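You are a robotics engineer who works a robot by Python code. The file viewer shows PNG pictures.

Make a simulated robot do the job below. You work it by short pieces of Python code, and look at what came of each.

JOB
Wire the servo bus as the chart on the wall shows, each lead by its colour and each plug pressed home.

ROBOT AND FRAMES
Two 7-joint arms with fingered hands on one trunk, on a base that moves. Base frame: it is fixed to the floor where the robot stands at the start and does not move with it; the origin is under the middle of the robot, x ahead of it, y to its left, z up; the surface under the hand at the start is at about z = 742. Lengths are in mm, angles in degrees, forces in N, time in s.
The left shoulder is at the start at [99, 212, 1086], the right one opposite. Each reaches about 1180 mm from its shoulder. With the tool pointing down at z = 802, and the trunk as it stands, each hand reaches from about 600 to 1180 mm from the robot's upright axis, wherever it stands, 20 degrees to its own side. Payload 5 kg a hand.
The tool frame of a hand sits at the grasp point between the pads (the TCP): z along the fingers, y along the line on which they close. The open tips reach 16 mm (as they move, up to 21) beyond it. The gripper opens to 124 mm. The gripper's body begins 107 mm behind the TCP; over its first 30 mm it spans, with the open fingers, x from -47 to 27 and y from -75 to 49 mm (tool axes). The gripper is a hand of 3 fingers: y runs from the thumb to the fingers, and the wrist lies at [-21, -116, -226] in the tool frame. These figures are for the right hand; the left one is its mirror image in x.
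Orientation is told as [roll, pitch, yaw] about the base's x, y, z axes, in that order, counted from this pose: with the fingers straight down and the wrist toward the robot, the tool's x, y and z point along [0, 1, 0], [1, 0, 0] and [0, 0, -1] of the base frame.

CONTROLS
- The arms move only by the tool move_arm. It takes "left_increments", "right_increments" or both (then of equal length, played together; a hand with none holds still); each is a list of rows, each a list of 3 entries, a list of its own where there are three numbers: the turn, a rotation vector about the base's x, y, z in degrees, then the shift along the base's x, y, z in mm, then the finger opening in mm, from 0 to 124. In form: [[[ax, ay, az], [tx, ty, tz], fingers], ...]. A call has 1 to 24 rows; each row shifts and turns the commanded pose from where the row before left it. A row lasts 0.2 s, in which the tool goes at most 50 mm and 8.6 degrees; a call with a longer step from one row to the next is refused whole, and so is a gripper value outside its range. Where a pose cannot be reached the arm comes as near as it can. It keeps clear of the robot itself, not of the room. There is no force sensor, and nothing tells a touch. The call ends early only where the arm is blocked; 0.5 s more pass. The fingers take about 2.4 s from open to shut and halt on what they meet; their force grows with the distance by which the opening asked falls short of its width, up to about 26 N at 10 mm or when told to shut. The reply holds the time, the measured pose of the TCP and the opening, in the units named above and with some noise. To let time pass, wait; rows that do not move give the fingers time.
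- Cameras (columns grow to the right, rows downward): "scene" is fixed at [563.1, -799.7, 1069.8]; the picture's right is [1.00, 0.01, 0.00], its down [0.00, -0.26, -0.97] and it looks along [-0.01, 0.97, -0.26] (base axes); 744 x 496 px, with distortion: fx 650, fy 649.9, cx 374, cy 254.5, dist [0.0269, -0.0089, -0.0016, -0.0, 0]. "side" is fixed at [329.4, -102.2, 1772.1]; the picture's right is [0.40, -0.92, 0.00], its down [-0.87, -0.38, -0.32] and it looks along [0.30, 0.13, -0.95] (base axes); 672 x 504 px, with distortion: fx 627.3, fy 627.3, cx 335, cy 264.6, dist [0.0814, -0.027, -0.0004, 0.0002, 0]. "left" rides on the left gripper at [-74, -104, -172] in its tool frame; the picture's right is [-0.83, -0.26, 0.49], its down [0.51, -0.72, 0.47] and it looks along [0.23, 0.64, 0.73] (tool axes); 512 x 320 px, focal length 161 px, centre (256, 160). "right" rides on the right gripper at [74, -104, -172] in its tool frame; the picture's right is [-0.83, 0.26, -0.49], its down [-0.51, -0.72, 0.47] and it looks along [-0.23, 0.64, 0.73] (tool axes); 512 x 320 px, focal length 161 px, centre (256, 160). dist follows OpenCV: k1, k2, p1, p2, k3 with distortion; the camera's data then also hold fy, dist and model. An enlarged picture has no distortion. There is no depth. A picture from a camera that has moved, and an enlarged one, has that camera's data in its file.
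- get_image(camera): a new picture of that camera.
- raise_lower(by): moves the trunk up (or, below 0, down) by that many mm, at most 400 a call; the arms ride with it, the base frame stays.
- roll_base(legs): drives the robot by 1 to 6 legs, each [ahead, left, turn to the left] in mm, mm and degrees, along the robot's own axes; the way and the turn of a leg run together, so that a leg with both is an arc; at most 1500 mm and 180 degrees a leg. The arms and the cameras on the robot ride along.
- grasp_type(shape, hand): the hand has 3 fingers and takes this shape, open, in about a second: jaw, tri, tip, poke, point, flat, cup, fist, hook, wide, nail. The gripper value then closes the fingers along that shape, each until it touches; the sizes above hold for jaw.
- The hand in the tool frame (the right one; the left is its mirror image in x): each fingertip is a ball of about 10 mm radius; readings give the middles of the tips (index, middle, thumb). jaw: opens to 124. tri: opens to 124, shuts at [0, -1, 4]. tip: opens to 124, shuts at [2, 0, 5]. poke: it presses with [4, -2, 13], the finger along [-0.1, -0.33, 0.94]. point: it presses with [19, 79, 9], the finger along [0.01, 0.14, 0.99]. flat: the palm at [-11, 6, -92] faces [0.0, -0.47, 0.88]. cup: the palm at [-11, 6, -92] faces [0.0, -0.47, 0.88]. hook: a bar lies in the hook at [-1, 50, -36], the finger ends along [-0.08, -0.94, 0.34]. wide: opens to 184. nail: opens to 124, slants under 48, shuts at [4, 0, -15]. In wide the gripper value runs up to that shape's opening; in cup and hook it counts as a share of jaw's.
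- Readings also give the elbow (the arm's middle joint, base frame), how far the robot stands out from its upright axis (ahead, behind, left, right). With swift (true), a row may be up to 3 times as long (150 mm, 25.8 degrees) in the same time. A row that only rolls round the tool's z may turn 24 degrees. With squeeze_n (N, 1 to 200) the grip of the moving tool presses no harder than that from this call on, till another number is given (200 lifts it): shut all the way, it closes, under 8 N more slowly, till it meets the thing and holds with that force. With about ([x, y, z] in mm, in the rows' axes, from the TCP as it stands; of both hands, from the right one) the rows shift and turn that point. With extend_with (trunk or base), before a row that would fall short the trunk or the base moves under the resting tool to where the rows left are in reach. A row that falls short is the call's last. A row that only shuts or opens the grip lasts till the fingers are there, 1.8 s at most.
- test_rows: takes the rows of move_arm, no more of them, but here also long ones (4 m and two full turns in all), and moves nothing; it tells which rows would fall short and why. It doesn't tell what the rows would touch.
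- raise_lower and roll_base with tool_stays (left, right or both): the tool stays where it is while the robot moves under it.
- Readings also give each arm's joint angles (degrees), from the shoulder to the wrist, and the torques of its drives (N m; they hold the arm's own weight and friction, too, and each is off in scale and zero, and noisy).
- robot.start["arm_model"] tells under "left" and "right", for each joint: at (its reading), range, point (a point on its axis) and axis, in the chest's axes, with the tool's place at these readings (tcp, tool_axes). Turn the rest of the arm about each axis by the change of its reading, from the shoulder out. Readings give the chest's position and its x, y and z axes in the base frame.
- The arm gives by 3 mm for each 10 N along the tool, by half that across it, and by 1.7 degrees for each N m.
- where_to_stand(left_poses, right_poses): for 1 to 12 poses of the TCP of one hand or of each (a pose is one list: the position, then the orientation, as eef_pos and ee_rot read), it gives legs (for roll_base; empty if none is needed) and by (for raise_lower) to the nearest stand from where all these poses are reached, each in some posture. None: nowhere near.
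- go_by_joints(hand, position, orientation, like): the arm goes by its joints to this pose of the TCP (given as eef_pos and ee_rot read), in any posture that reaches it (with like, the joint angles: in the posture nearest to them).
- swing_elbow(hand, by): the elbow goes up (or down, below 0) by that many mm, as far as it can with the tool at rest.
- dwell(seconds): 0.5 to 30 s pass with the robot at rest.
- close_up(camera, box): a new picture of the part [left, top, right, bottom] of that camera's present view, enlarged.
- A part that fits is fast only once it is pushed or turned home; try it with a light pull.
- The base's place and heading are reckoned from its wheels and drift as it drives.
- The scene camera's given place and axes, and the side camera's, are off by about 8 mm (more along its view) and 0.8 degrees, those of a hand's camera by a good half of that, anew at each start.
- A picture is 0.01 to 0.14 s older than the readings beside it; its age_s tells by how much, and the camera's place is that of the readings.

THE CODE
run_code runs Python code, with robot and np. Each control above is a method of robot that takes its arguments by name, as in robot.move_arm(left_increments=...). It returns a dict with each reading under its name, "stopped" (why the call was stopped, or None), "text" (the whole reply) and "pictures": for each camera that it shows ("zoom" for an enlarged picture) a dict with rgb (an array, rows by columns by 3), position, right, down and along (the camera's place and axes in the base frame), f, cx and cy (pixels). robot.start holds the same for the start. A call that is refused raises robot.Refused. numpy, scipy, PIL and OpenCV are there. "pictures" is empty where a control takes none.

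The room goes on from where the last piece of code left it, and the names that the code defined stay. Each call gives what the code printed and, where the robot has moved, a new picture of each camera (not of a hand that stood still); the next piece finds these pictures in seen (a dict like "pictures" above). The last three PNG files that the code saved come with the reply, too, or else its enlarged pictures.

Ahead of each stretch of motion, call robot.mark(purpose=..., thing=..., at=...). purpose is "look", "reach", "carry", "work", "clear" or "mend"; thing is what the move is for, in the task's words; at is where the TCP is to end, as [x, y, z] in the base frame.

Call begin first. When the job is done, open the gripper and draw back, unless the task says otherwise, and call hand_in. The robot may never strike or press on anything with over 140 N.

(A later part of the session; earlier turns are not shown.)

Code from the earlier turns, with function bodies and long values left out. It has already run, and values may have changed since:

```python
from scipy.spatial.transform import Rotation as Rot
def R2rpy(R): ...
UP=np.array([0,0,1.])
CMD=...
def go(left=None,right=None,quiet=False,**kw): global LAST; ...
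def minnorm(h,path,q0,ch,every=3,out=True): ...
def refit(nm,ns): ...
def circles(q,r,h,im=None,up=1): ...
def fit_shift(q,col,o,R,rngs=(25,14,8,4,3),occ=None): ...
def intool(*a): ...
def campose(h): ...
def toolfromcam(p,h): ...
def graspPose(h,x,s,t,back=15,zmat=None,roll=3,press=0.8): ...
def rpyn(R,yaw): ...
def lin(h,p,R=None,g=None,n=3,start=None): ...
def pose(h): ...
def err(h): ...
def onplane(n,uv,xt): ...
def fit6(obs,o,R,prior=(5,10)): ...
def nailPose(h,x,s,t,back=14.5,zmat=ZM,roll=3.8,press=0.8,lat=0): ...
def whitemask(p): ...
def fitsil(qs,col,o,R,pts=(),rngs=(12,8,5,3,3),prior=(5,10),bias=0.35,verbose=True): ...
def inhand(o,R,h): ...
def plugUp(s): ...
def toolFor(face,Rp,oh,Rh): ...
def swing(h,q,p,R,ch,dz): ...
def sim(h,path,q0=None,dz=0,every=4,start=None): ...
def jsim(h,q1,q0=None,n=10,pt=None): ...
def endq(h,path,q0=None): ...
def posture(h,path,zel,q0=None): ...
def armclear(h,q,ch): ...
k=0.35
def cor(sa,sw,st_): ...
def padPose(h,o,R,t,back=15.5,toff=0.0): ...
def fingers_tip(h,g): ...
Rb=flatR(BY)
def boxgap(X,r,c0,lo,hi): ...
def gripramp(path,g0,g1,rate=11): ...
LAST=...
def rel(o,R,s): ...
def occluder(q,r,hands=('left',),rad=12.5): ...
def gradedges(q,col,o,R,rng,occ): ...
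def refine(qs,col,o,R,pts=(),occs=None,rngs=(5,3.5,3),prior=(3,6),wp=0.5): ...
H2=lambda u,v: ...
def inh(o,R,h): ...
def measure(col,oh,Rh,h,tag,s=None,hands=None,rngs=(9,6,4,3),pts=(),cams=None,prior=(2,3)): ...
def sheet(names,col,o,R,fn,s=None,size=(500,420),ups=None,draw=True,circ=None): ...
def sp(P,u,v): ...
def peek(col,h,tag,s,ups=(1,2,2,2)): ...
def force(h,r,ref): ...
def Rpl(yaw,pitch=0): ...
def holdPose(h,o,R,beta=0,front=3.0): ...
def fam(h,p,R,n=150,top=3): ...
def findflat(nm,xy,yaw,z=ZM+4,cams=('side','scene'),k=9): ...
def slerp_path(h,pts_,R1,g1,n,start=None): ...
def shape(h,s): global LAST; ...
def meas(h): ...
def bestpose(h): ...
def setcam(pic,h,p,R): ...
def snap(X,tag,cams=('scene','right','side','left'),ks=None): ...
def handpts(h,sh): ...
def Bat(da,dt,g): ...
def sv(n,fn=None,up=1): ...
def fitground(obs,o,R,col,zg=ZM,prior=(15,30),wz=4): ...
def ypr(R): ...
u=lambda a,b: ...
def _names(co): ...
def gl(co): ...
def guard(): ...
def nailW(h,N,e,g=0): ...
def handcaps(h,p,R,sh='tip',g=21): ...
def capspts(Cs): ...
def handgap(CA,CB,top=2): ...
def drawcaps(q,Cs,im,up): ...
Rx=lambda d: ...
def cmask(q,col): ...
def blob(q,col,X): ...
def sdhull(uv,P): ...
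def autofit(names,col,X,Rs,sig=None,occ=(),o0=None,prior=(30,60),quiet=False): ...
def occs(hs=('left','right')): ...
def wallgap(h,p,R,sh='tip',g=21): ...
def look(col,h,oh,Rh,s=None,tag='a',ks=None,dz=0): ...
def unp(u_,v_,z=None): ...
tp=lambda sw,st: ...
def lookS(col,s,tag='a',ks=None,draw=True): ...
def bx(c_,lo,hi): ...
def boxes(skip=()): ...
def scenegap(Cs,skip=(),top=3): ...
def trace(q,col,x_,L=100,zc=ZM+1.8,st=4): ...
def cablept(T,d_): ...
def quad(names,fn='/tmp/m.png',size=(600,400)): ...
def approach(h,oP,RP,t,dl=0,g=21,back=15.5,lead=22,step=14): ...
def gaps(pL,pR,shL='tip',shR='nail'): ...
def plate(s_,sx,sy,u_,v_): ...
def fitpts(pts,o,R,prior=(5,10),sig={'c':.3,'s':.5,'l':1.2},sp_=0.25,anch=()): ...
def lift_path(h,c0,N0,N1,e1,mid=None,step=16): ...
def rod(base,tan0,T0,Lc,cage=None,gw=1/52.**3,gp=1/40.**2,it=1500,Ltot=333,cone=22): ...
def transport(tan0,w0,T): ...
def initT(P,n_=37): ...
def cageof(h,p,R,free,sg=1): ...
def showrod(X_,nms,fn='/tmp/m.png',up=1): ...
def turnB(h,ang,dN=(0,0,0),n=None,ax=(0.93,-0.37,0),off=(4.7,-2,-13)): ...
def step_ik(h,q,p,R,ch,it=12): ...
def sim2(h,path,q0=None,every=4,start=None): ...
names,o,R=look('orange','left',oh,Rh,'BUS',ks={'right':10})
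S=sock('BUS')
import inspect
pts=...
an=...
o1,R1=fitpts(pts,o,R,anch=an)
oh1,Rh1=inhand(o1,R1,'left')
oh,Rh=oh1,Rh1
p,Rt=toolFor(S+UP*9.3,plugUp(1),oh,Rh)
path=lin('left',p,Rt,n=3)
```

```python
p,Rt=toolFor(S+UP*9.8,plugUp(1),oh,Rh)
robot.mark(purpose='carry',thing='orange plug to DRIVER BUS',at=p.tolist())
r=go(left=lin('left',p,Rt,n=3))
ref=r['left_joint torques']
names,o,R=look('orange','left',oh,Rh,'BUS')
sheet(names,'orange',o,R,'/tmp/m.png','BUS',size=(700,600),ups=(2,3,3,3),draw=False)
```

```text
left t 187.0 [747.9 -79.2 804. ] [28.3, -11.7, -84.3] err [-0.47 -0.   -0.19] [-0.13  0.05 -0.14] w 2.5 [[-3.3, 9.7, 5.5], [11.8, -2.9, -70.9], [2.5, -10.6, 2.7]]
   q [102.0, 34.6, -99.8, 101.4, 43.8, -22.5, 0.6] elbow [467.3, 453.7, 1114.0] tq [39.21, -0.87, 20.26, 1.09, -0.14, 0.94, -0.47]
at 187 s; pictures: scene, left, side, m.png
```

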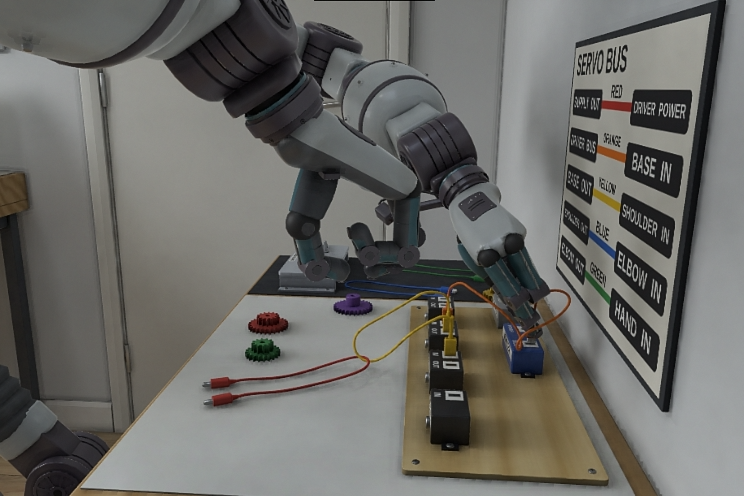

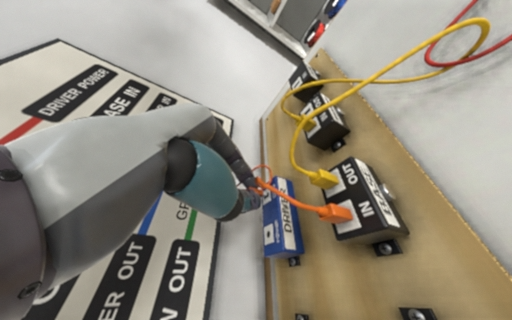

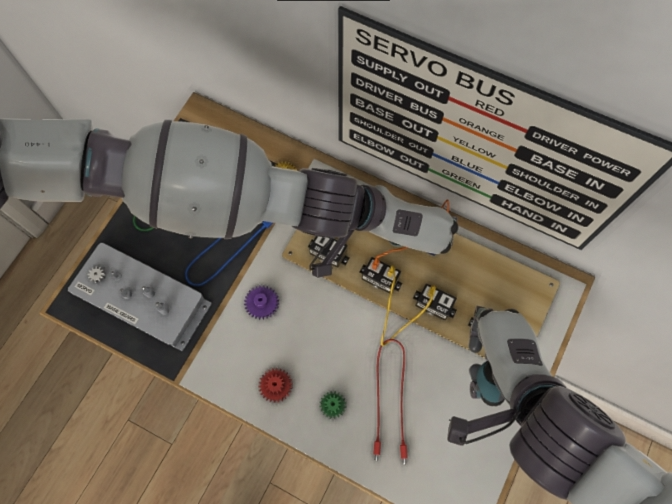

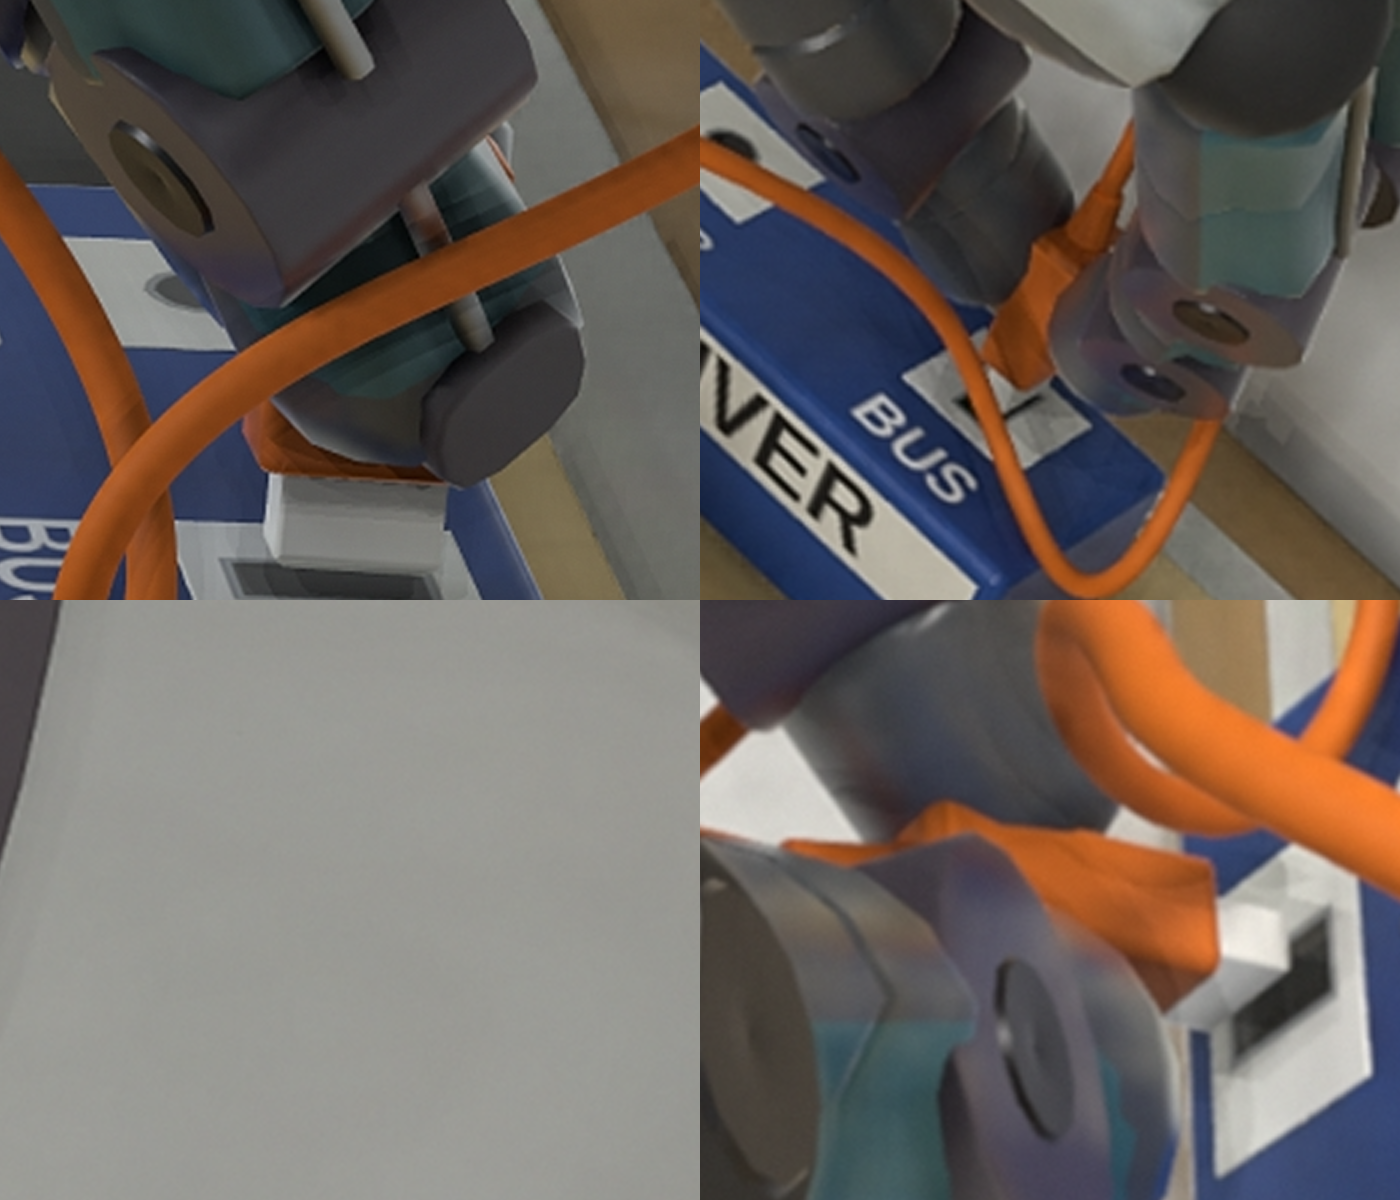

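```python
pts=[sp(tp(-1,1),280,560),sp(tp(1,1),443,568),sp(cor(1,-1,1),266,470),sp(tp(-1,-1),265,541),
 sp(cor(1,-1,-1),982,355),sp(cor(1,-1,1),1022,388),sp(cor(-1,-1,-1),1035,245),
 sp(cor(1,-1,1),1212,862),sp(cor(1,-1,-1),1217,968),sp(tp(-1,1),1283,915),sp(tp(-1,-1),1288,968),sp(tp(1,-1),1210,1032)]
an=[plate('BUS',-1,1,176,522),plate('BUS',1,1,450,531),plate('BUS',-1,1,903,375),plate('BUS',1,-1,1092,425),plate('BUS',-1,-1,1025,472),
 plate('BUS',-1,1,1372,1075),plate('BUS',1,1,1215,1180)]
o1,R1=fitpts(pts,o,R,anch=an); rel(o1,R1,'BUS'); oh1,Rh1=inhand(o1,R1,'left')
```

```text
res mm [ 0.1  0.3 -0.6 -0.1 -0.1  0.   0.3 -0.  -0.1 -0.2  0.3  0.5 -0.  -0.4 -0.1 -0.2 -0.  -0.4  0.1  0.3  0.   0.4 -0.  -0.  -0.5 -0.1  0.2 -0.   0.4  0.  -0.
 -0.1 -1.6  0.3 -0.3  0.1  0.2 -0.1] shifts [ 0.3  0.  -0.2 -0.1 -0.4  1.5] sd [0.2 0.2 0.2 0.9 0.9 1.6]
tip-socket [ 0.63 -0.83  2.33] axis [ 0.03  0.   -1.  ] tilt deg [1.66 0.  ] yaw 1.3
in hand: face [-7.5  -2.14 16.  ] axis [-0.44 -0.2   0.88] w [0.87 0.15 0.47] t_eff 116.7
at 187 s; pictures: none, as the robot has not moved
```

```python
p0,Rt,_=CMD['left']
d=Rb@np.array([-0.6,0.65,0]); pf=p0+d-UP*(2.33+6.3)
robot.mark(purpose='work',thing='press orange plug into DRIVER BUS',at=pf.tolist())
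r=go(left=[(p0+d-UP*0.8,Rt,0),(pf+UP*5,Rt,0),(pf+UP*2,Rt,0)],squeeze_n=26)
print(force('left',r,ref))
names=lookS('orange','BUS',draw=False)
```

```text
left t 187.9 [747.6 -79.  800.7] [28.3, -11.7, -84.5] err [-0.22 -0.49  3.14] [-0.13  0.05 -0.34] w 2.5 [[-4.6, 10.0, 4.7], [11.8, -2.9, -70.9], [2.0, -10.1, 3.1]]
   q [101.4, 34.6, -99.6, 101.2, 43.2, -22.3, 0.6] elbow [468.8, 454.4, 1109.4] tq [36.91, 0.0, 18.15, -0.11, -0.02, 0.11, -0.56]
[-0.81 -0.45  3.86]
at 188 s; pictures: scene, left, side, m.png
```

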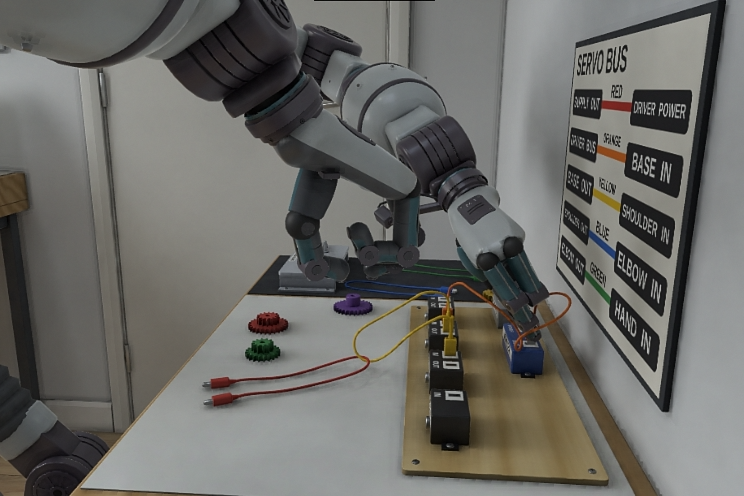

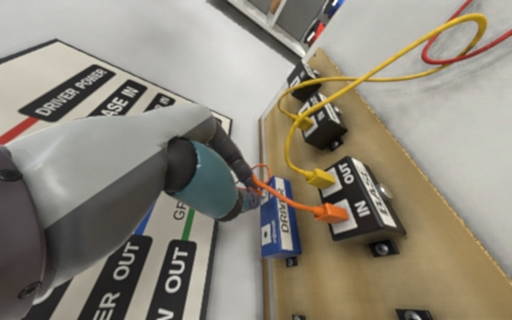

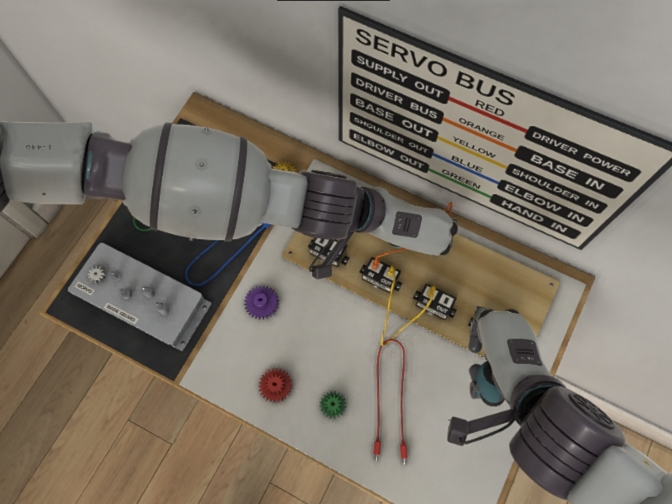

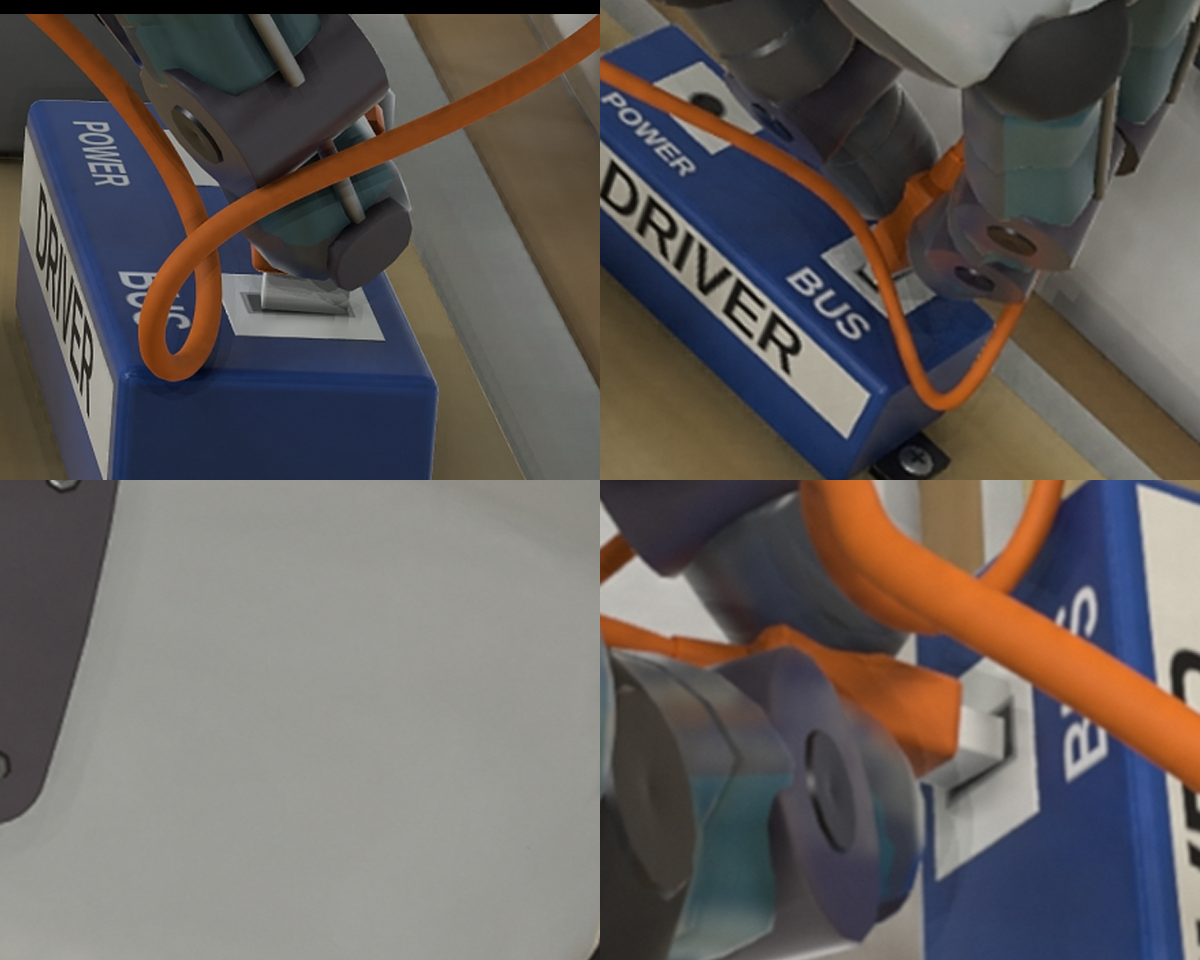

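```python
names,o,R=look('orange','left',oh1,Rh1,'BUS',ks={'scene':14,'left':9,'right':9},dz=-3)
o=o+UP*3
sheet([names[0],names[1],names[3]],'orange',o-UP*10,R,'/tmp/m.png','BUS',size=(700,600),ups=(2,4,3),draw=False)
```

```text
at 188 s; pictures: m.png
```

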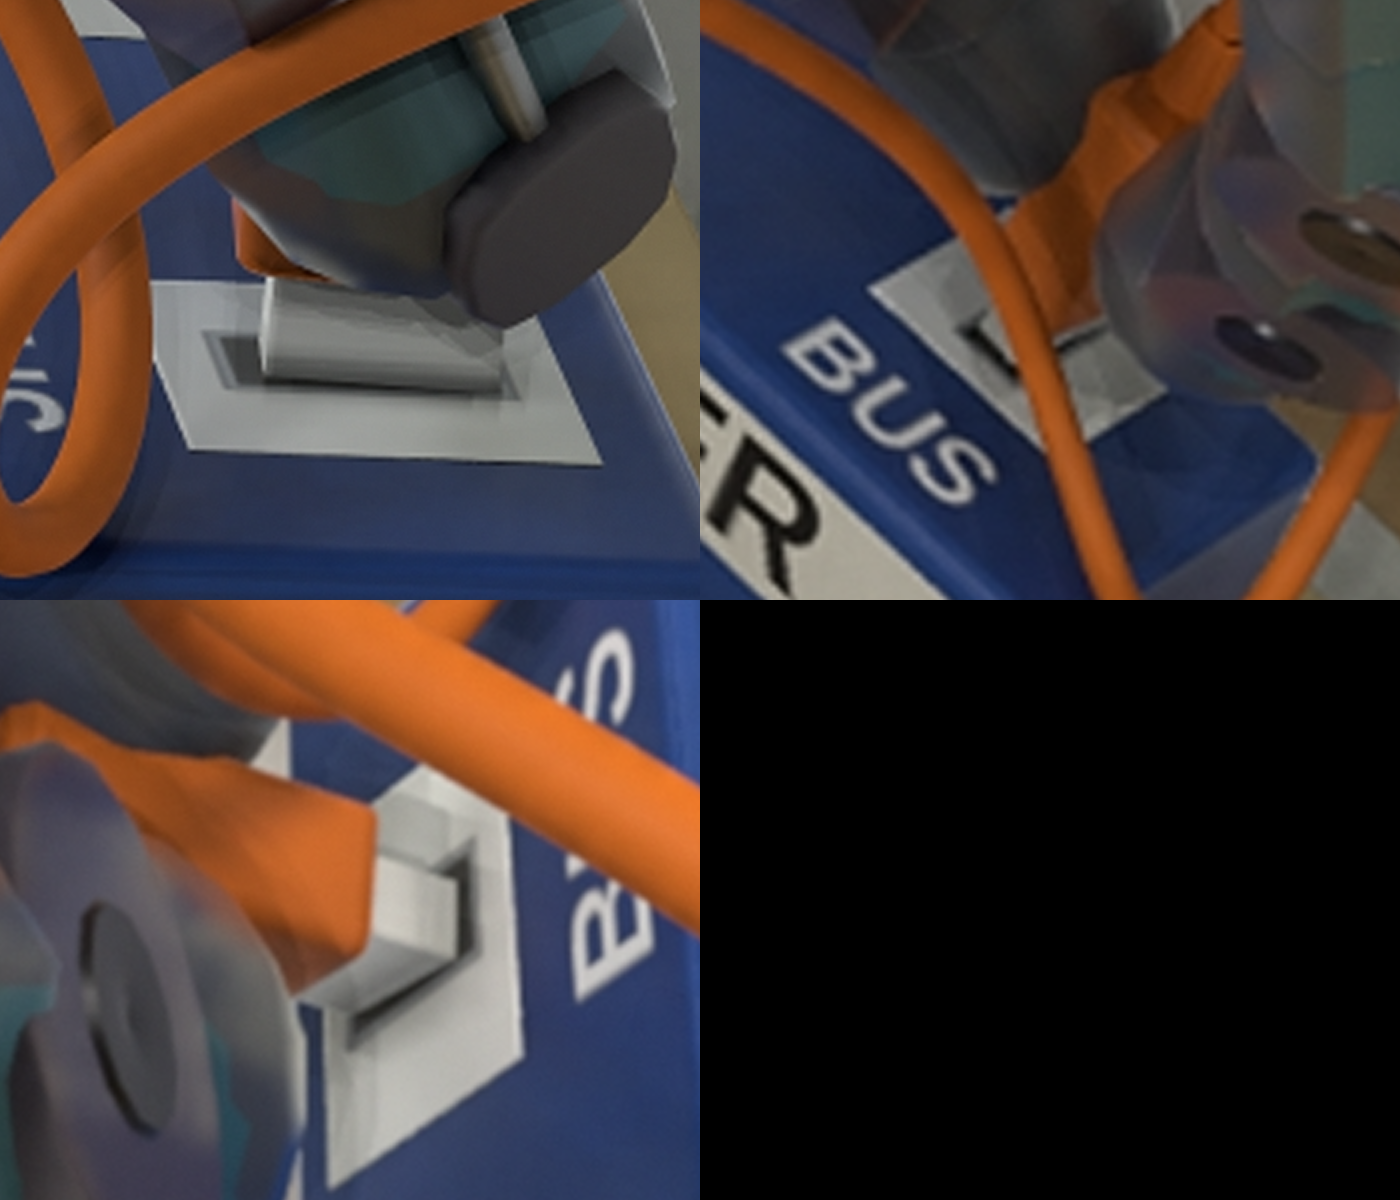

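```python
pf=pf+Rb@np.array([-0.9,-0.2,0])
robot.mark(purpose='work',thing='press orange plug into DRIVER BUS',at=pf.tolist())
r=go(left=[(pf+UP*5.5,Rt,0),(pf+UP*4,Rt,0),(pf+UP*1,Rt,0)],squeeze_n=26)
print(force('left',r,ref))
names,o,R=look('orange','left',oh1,Rh1,'BUS',ks={'scene':14,'left':9,'right':9},dz=-3)
sheet([names[0],names[1],names[3]],'orange',S-UP*3,R,'/tmp/m.png','BUS',size=(700,600),ups=(2,4,3),draw=False)
```

```text
left t 188.6 [746.6 -79.7 799.9] [28.3, -11.7, -84.5] err [-0.3  -1.05  3.34] [-0.13  0.05 -0.34] w 2.3 [[-4.6, 10.0, 4.7], [11.8, -2.9, -70.9], [2.0, -10.1, 3.1]]
   q [101.2, 34.6, -99.4, 101.2, 43.0, -22.3, 0.6] elbow [468.2, 455.1, 1108.1] tq [35.54, -0.04, 16.93, -0.27, 0.03, -0.09, -0.52]
[-0.68 -0.22  5.82]
at 189 s; pictures: scene, side, m.png
```

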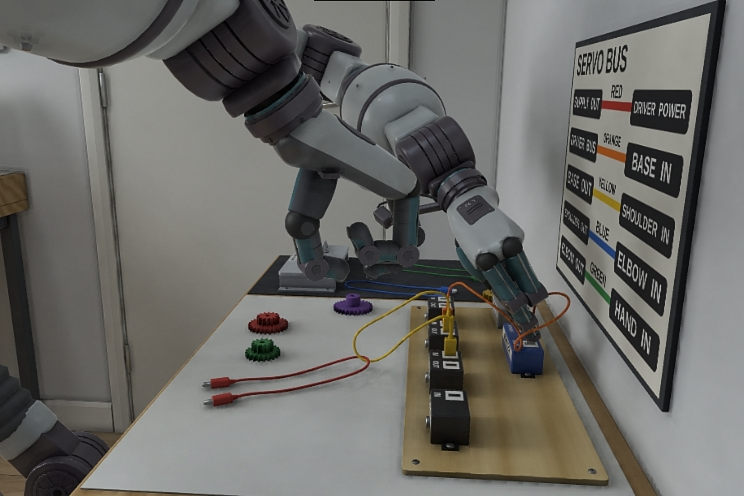

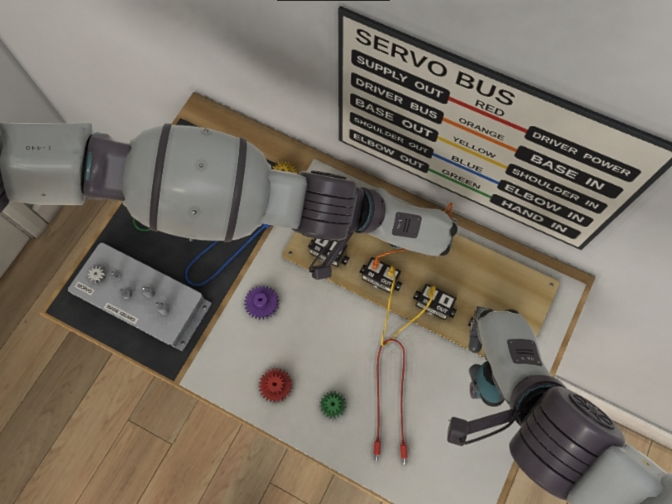

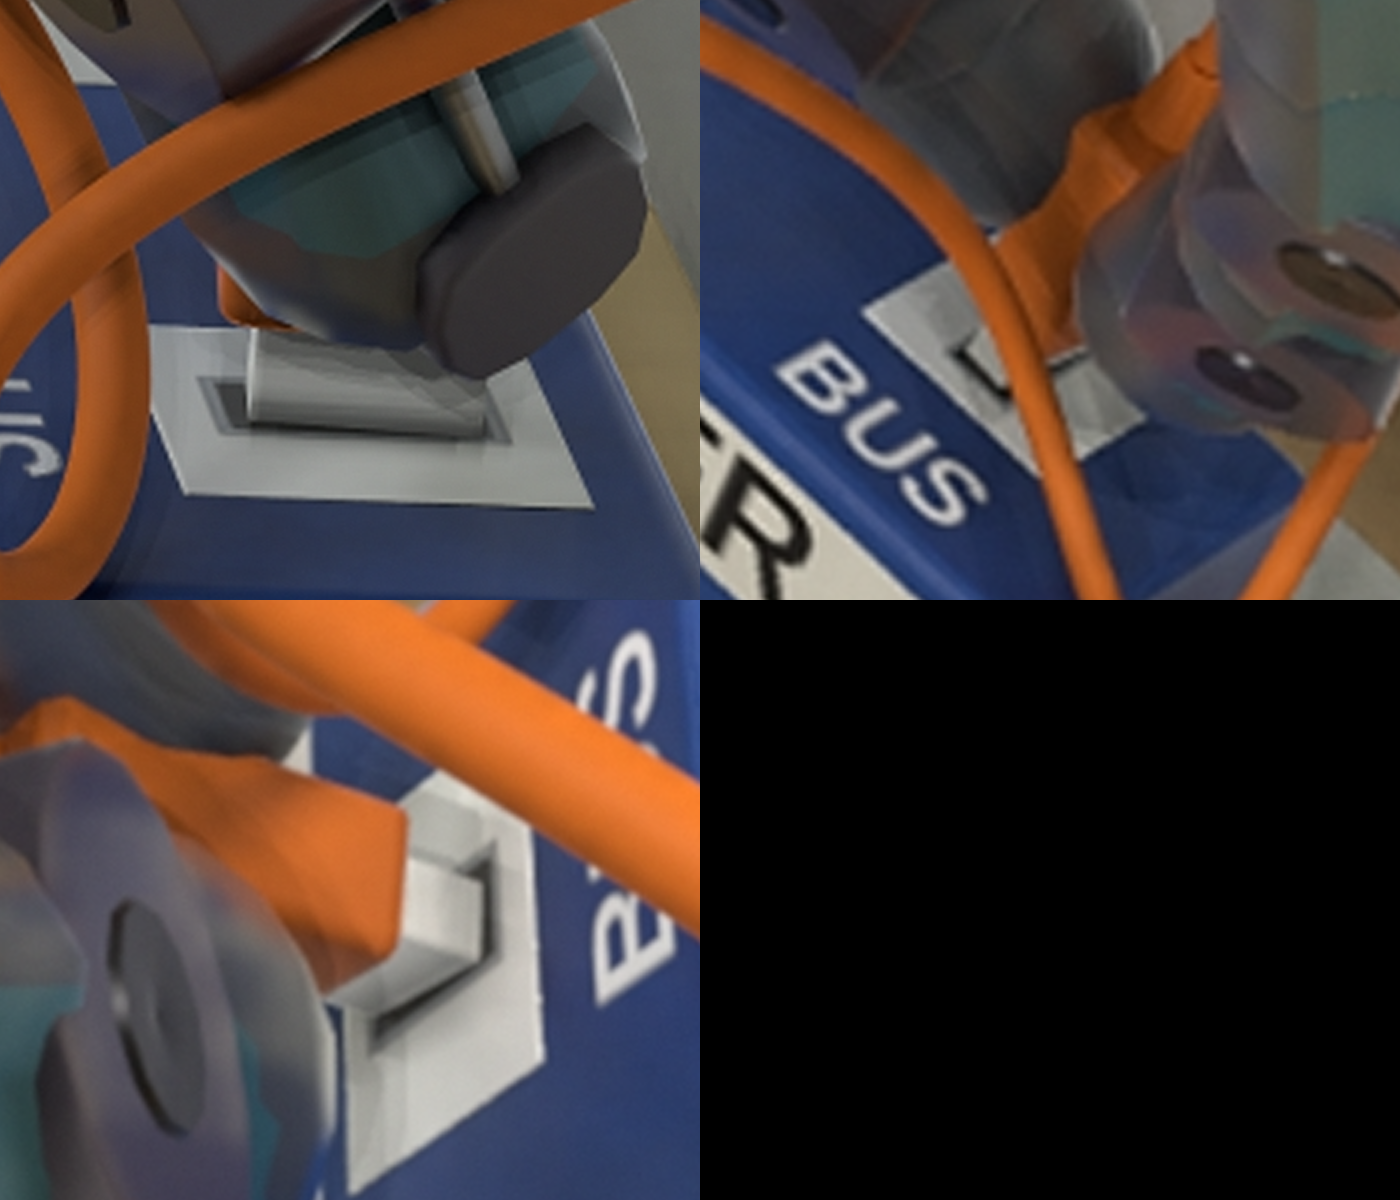

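```python
pts=[sp(tp(-1,1),252,420),sp(tp(1,1),483,436),sp(cor(1,-1,1),228,320),sp(cor(-1,-1,-1),1075,125),
 sp(cor(1,-1,1),404,812),sp(cor(1,-1,-1),400,955),sp(tp(-1,1),480,880),sp(tp(-1,-1),479,962),sp(cor(-1,-1,1),70,697)]
an=[plate('BUS',-1,-1,186,494),plate('BUS',1,-1,595,508),plate('BUS',-1,1,862,308),
 plate('BUS',-1,1,545,1060),plate('BUS',1,1,348,1195)]
o1,R1=fitpts(pts,S+UP*5,plugUp(1),anch=an); rel(o1,R1,'BUS'); _=inhand(o1,R1,'left')
```

```text
res mm [ 0.6  0.8 -0.2  0.2  0.1 -0.3 -0.4 -0.4 -0.1 -0.2 -0.5 -0.4  0.4  0.7  0.2  0.2 -0.2 -1.4 -0.1 -0.2 -0.3 -0.2  0.5  0.3 -0.2  0.2  0.2  0.1] shifts [ 0.1  0.1 -0.2  0.5  0.1  1.4] sd [0.2 0.4 0.3 1.7 1.  3.2]
tip-socket [ 0.74 -0.34 -0.17] axis [ 0.08  0.06 -0.99] tilt deg [4.79 3.27] yaw -6.0
in hand: face [-4.12 -0.6  12.26] axis [-0.38 -0.24  0.89] w [0.85 0.28 0.44] t_eff 112.9
at 189 s; pictures: none, as the robot has not moved
```

```python
p0,Rt,_=CMD['left']
Rz=Rot.from_euler('z',6,degrees=True).as_matrix()
face=pf+Rt@oh1
pf=face+Rz@(pf-face)+Rb@np.array([0,0.3,0]); Rt=Rz@Rt
print(pf,R2rpy(Rt))
robot.mark(purpose='work',thing='press orange plug into DRIVER BUS',at=(pf+UP*6.8).tolist())
path=lin('left',pf+UP*6.8,Rt,n=2); path[0]=(path[0][0]+UP*2,path[0][1],0)
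r=go(left=path)
print(force('left',r,ref))
names,o,R=look('orange','left',oh1,Rh1,'BUS',ks={'scene':14,'left':9,'right':9},dz=-3)
sheet([names[0],names[1],names[3]],'orange',S-UP*3,R,'/tmp/m.png','BUS',size=(700,600),ups=(2,4,3),draw=False)
```

```text
[746.79 -78.47 795.56] [ 28.36 -11.57 -78.17]
left t 189.4 [746.6 -78.7 802.7] [28.0, -11.9, -78.5] err [-0.19 -0.23  0.34] [-0.39  0.28 -0.4 ] w 2.3 [[-4.6, 10.0, 4.7], [11.8, -2.9, -70.9], [2.0, -10.1, 3.1]]
   q [96.3, 34.7, -93.1, 103.2, 35.4, -29.8, 7.3] elbow [457.9, 456.1, 1079.4] tq [38.23, 1.68, 20.03, 1.52, -0.38, 0.18, -0.53]
[ 3.45 -4.56 -1.53]
at 189 s; pictures: scene, left, side, m.png
```

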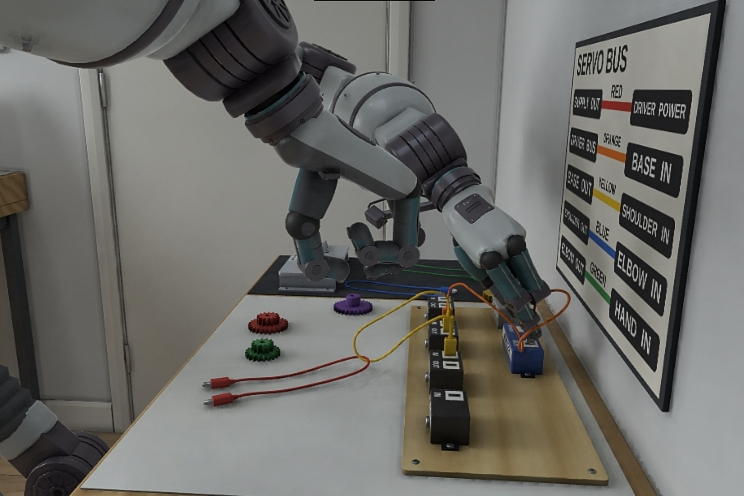

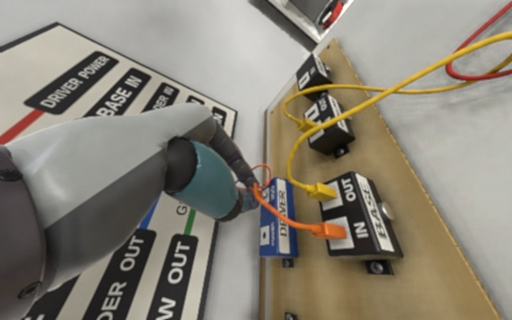

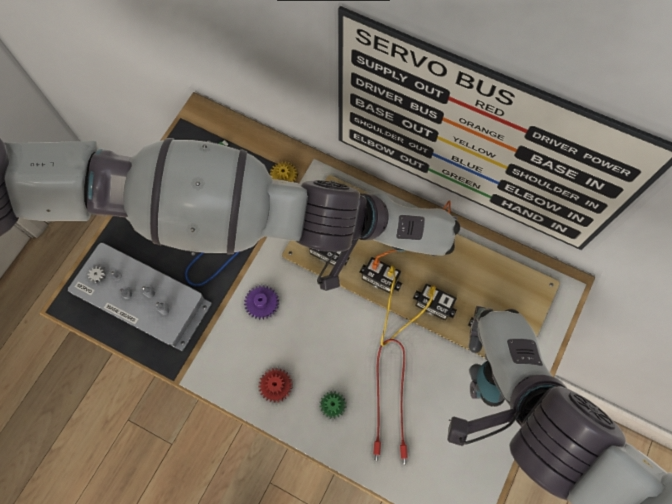

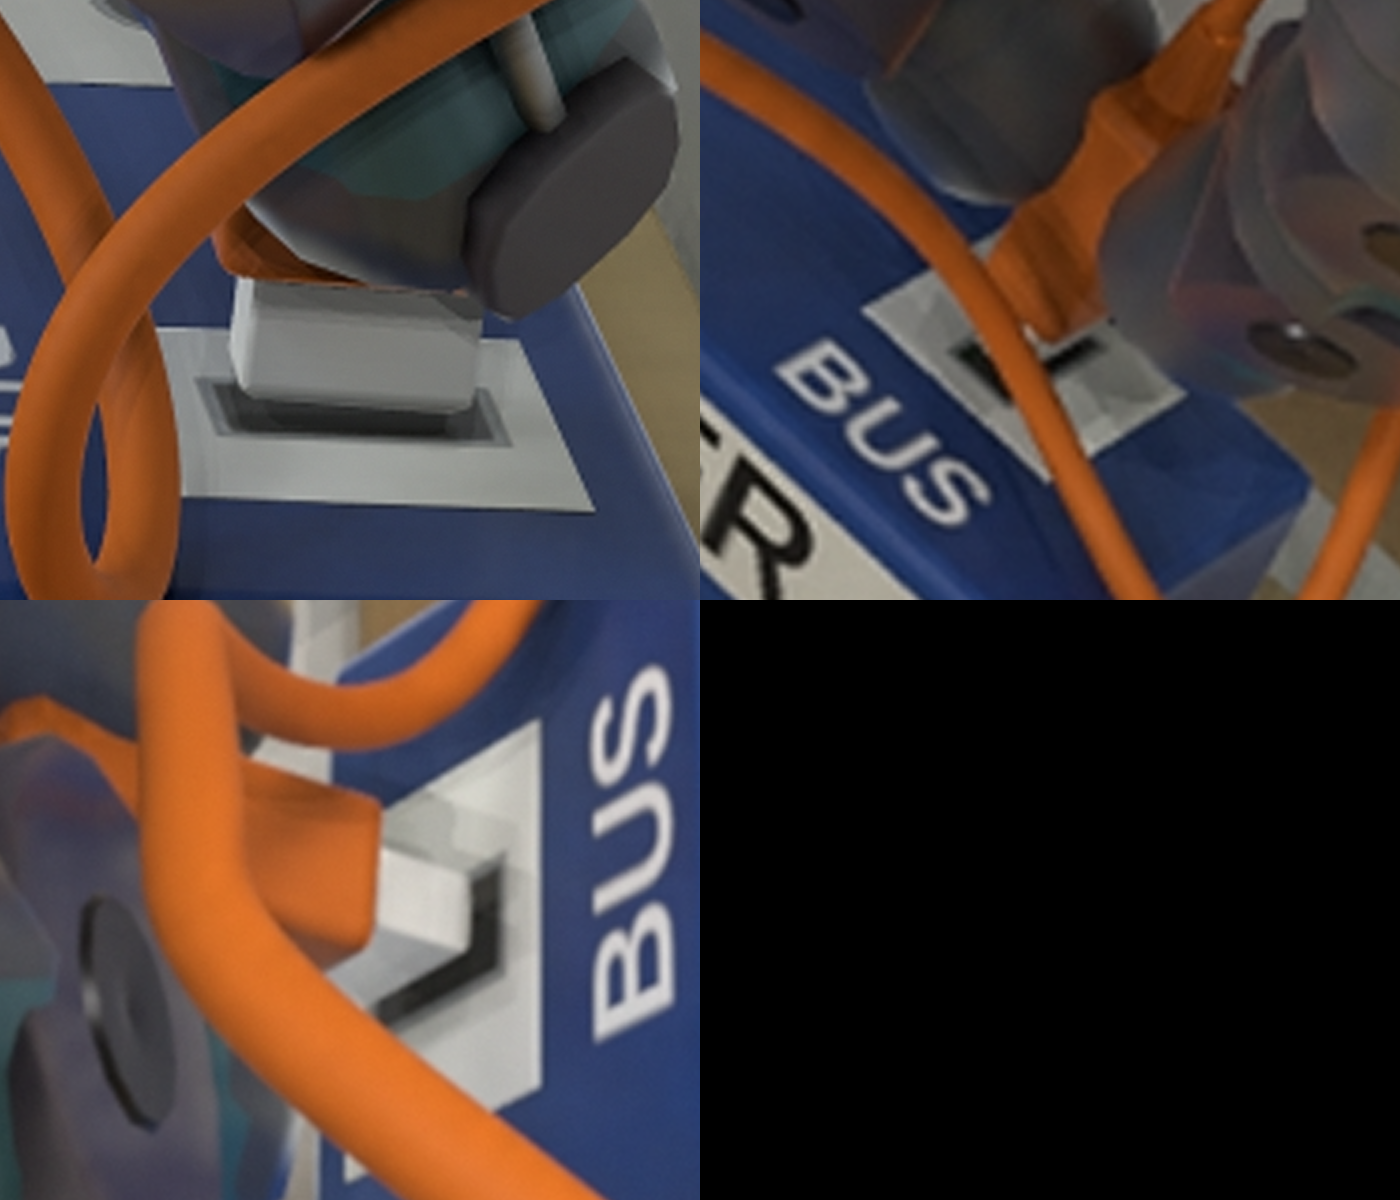

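```python
pts=[sp(tp(-1,1),247,392),sp(tp(1,1),467,408),sp(tp(-1,-1),235,358),sp(cor(1,-1,1),232,270),sp((0,-4.6,2.1),255,282),
 sp(cor(-1,-1,-1),1092,103),sp(cor(1,-1,1),1054,338),
 sp(cor(1,-1,1),378,803),sp(cor(1,-1,-1),370,945),sp(tp(-1,1),468,875),sp(tp(-1,-1),466,946),sp(cor(-1,-1,1),47,699)]
an=[plate('BUS',1,1,520,340),plate('BUS',1,-1,595,511),plate('BUS',-1,1,862,308),plate('BUS',1,-1,1187,395),plate('BUS',-1,-1,1052,486),
 plate('BUS',-1,1,542,1087),plate('BUS',-1,-1,541,718),plate('BUS',1,1,345,1185)]
o1,R1=fitpts(pts,S+UP*7,plugUp(1),anch=an); rel(o1,R1,'BUS'); _=inhand(o1,R1,'left')
sheet([names[0],names[1],names[3]],'orange',o1,R1,'/tmp/m.png','BUS',size=(700,600),ups=(2,4,3),draw=True)
```

```text
res mm [ 0.2  0.3 -0.2 -0.   0.2  0.1 -0.1 -0.   0.1 -0.8 -0.2 -0.8  0.   0.7  0.1 -0.1 -0.1 -0.2  0.2  0.3  0.1  0.4 -0.7 -0.9 -0.2  0.  -0.2 -0.2  0.5  0.3  0.
  0.  -0.1 -0.4 -0.2 -0.  -0.1  0.5  0.2 -0.2] shifts [ 0.2  0.2 -0.   0.5  0.5  1.4] sd [0.2 0.3 0.2 1.1 1.1 2.2]
tip-socket [-0.19 -0.2   1.49] axis [ 0.    0.04 -1.  ] tilt deg [0.21 2.48] yaw -1.2
in hand: face [-6.49 -1.34 15.59] axis [-0.45 -0.24  0.86] w [0.82 0.29 0.5 ] t_eff 117.5
at 189 s; pictures: m.png
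```

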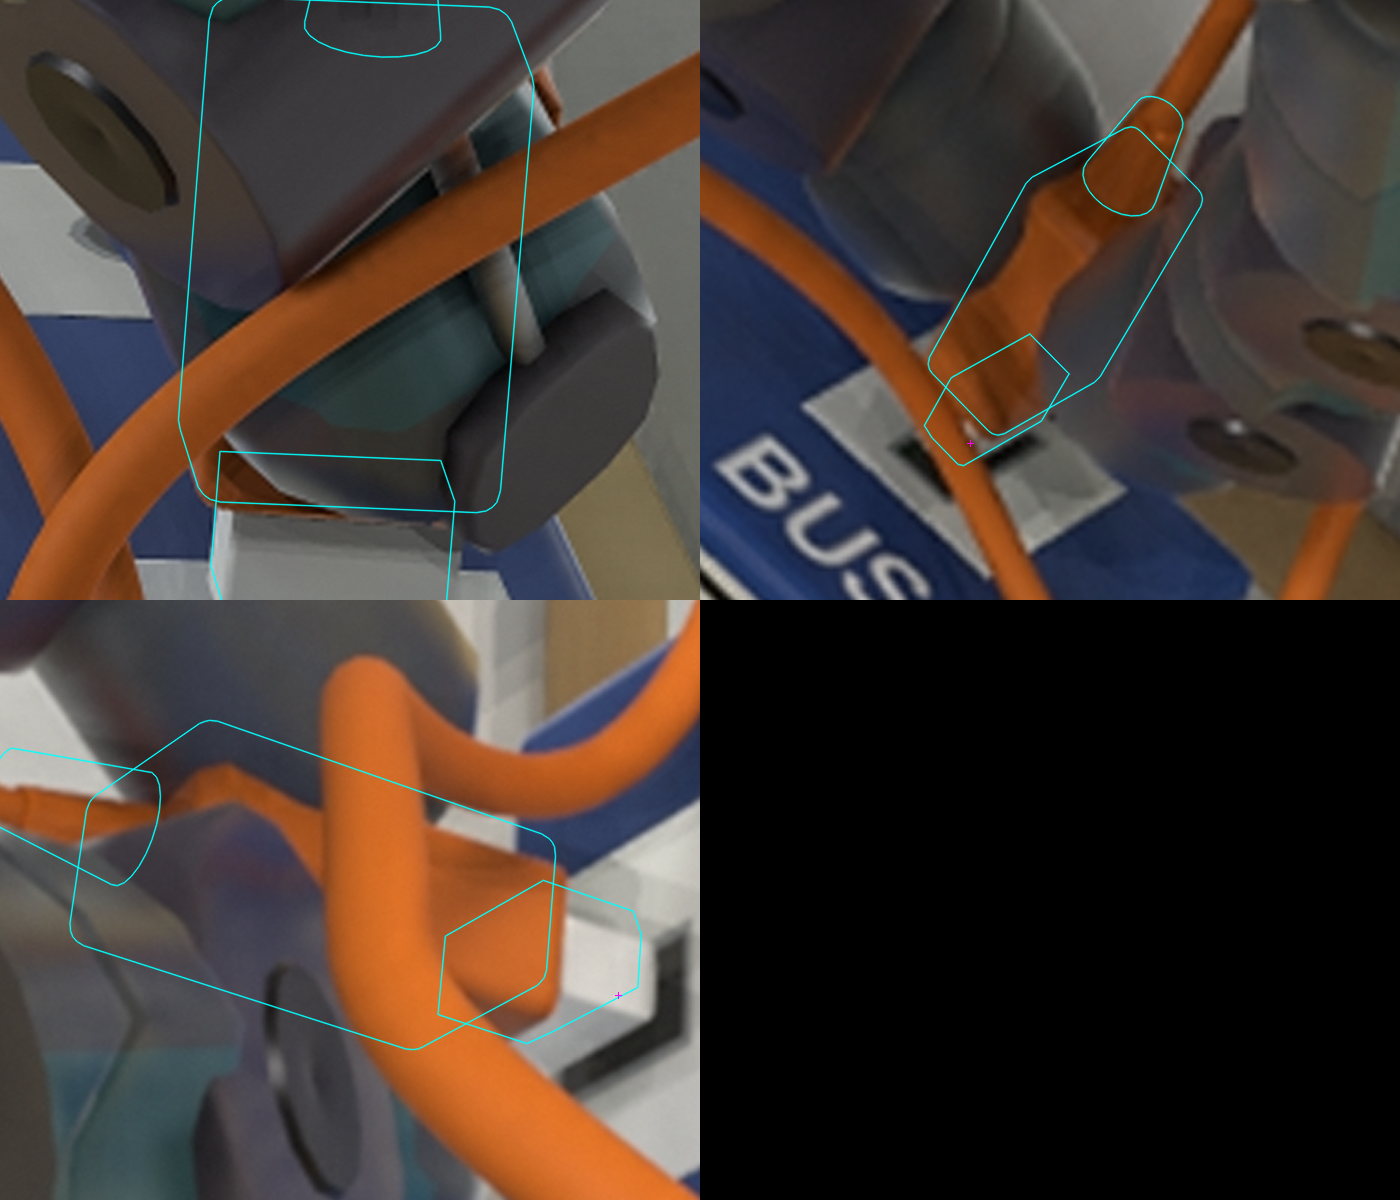

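```python
p0,Rt,_=CMD['left']; ref=LAST['left_joint torques']
pf=p0-UP*7.6+Rb@np.array([0.1,0.3,0])
robot.mark(purpose='work',thing='press orange plug into DRIVER BUS',at=pf.tolist())
r=go(left=[(pf+UP*5,Rt,0),(pf+UP*2.5,Rt,0),(pf+UP*0.5,Rt,0)],squeeze_n=26)
print(force('left',r,ref))
names,o,R=look('orange','left',oh1,Rh1,'BUS',ks={'scene':14,'left':9,'right':9},dz=0)
sheet([names[0],names[1],names[3]],'orange',S-UP*3,R,'/tmp/m.png','BUS',size=(700,600),ups=(2,4,3),draw=False)
```

```text
left t 190.2 [746.7 -79.5 800.1] [28.3, -12.0, -78.8] err [-0.21 -1.32  4.84] [-0.43 -0.03 -0.64] w 2.2 [[-4.6, 10.0, 4.7], [11.8, -2.9, -70.9], [2.0, -10.1, 3.1]]
   q [95.7, 34.7, -92.9, 103.0, 34.7, -29.5, 7.4] elbow [455.8, 454.6, 1074.1] tq [33.74, 2.38, 15.99, -0.16, -0.01, -0.75, -0.51]
[-0.73  0.34  7.15]
at 190 s; pictures: scene, left, side, m.png
```

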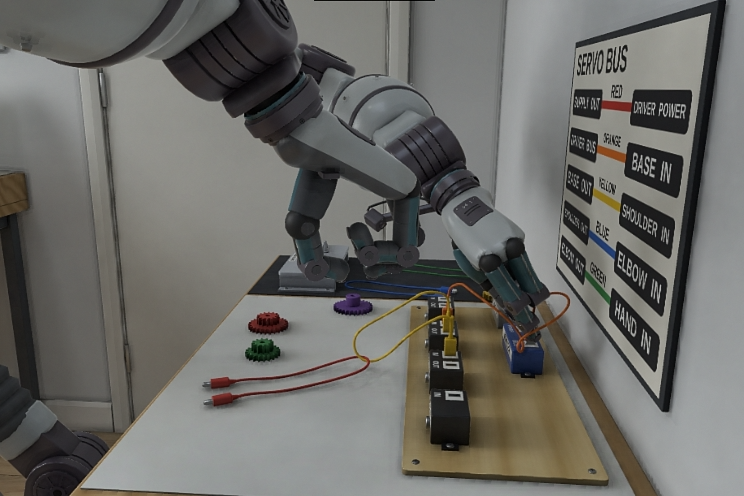

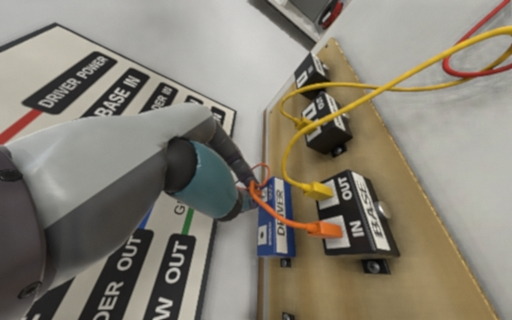

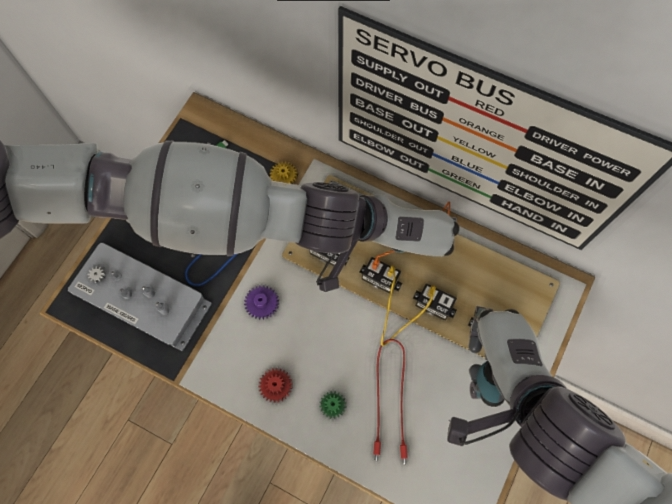

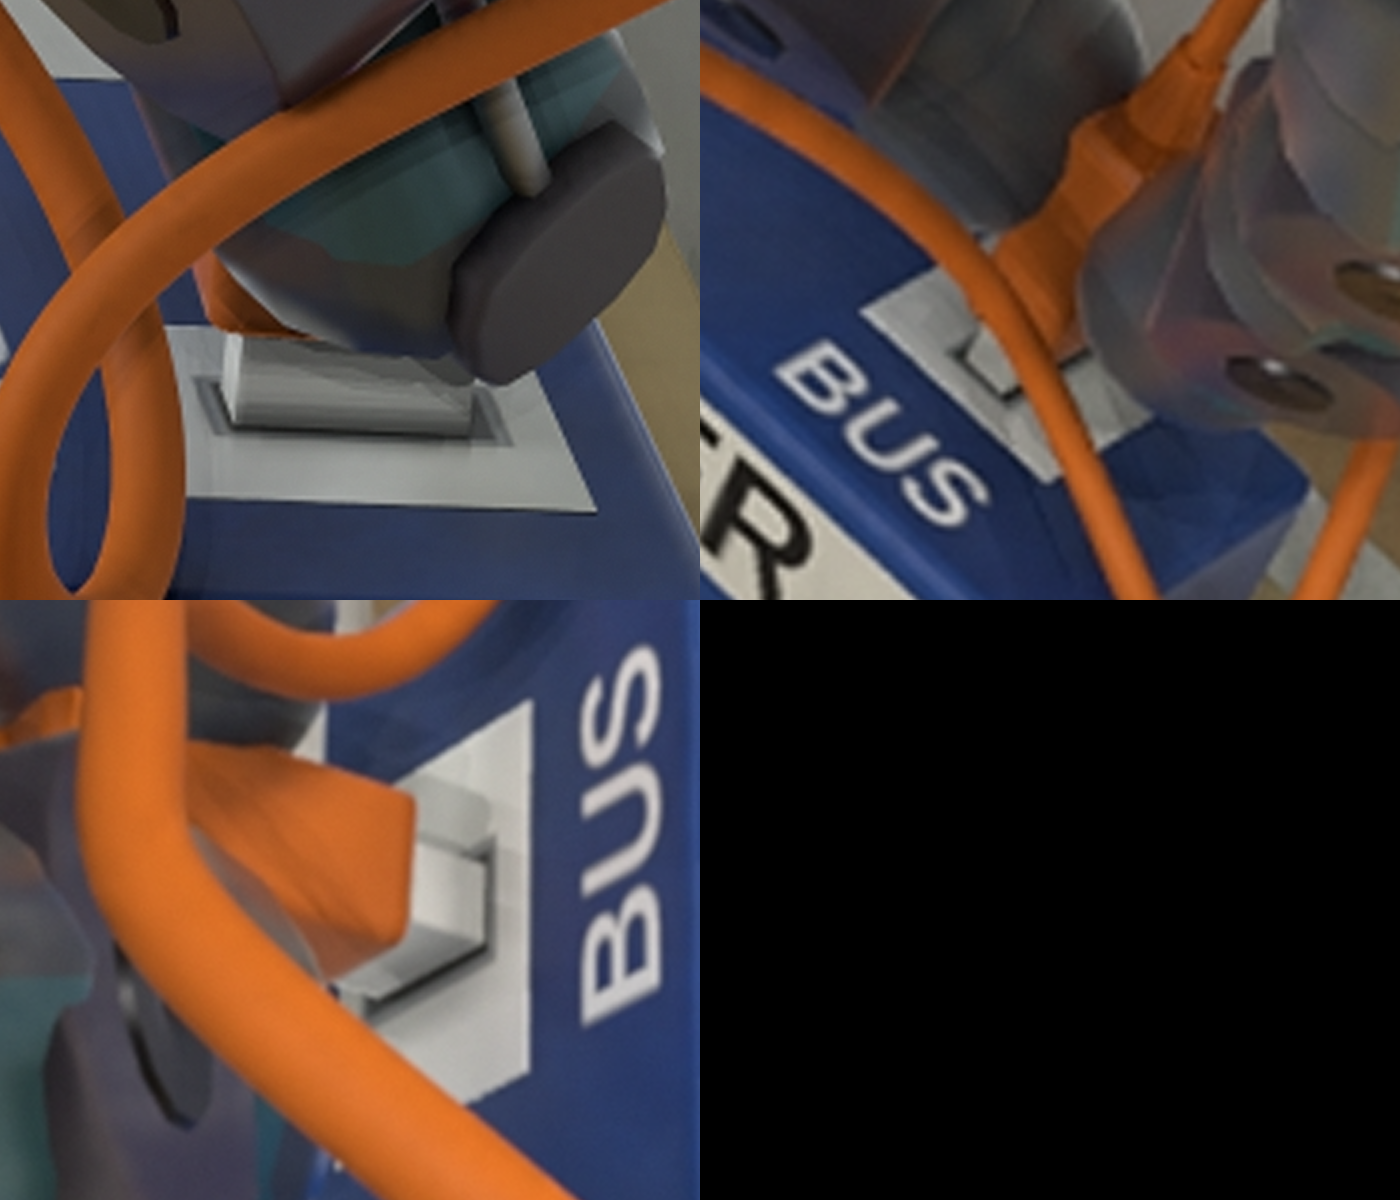

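```python
robot.mark(purpose='work',thing='press orange plug home in DRIVER BUS',at=pf.tolist())
dy=np.array([0.2,1.0,0])
r=go(left=[(pf-UP*2+dy*.7,Rt,0),(pf-UP*5+dy*1.3,Rt,0),(pf-UP*8+dy*1.8,Rt,0)],squeeze_n=26)
print(force('left',r,ref))
names,o,R=look('orange','left',oh1,Rh1,'BUS',ks={'scene':14,'left':9,'right':9},dz=7)
sheet([names[0],names[1],names[3]],'orange',S-UP*3,R,'/tmp/m.png','BUS',size=(700,600),ups=(2,4,3),draw=False)
```

```text
left t 191.1 [743.9 -78.2 794. ] [28.3, -12.3, -78.8] err [-3.37 -1.82  7.24] [-0.72 -0.09 -0.64] w 2.2 [[-4.6, 10.0, 4.7], [11.8, -2.9, -70.9], [3.8, -9.6, 2.3]]
   q [95.0, 34.7, -92.8, 102.6, 34.1, -29.0, 7.2] elbow [451.6, 455.1, 1069.3] tq [29.14, 3.6, 12.31, -1.99, 0.21, -1.92, -0.59]
[-1.31 -0.01 14.  ]
at 191 s; pictures: scene, left, side, m.png
```

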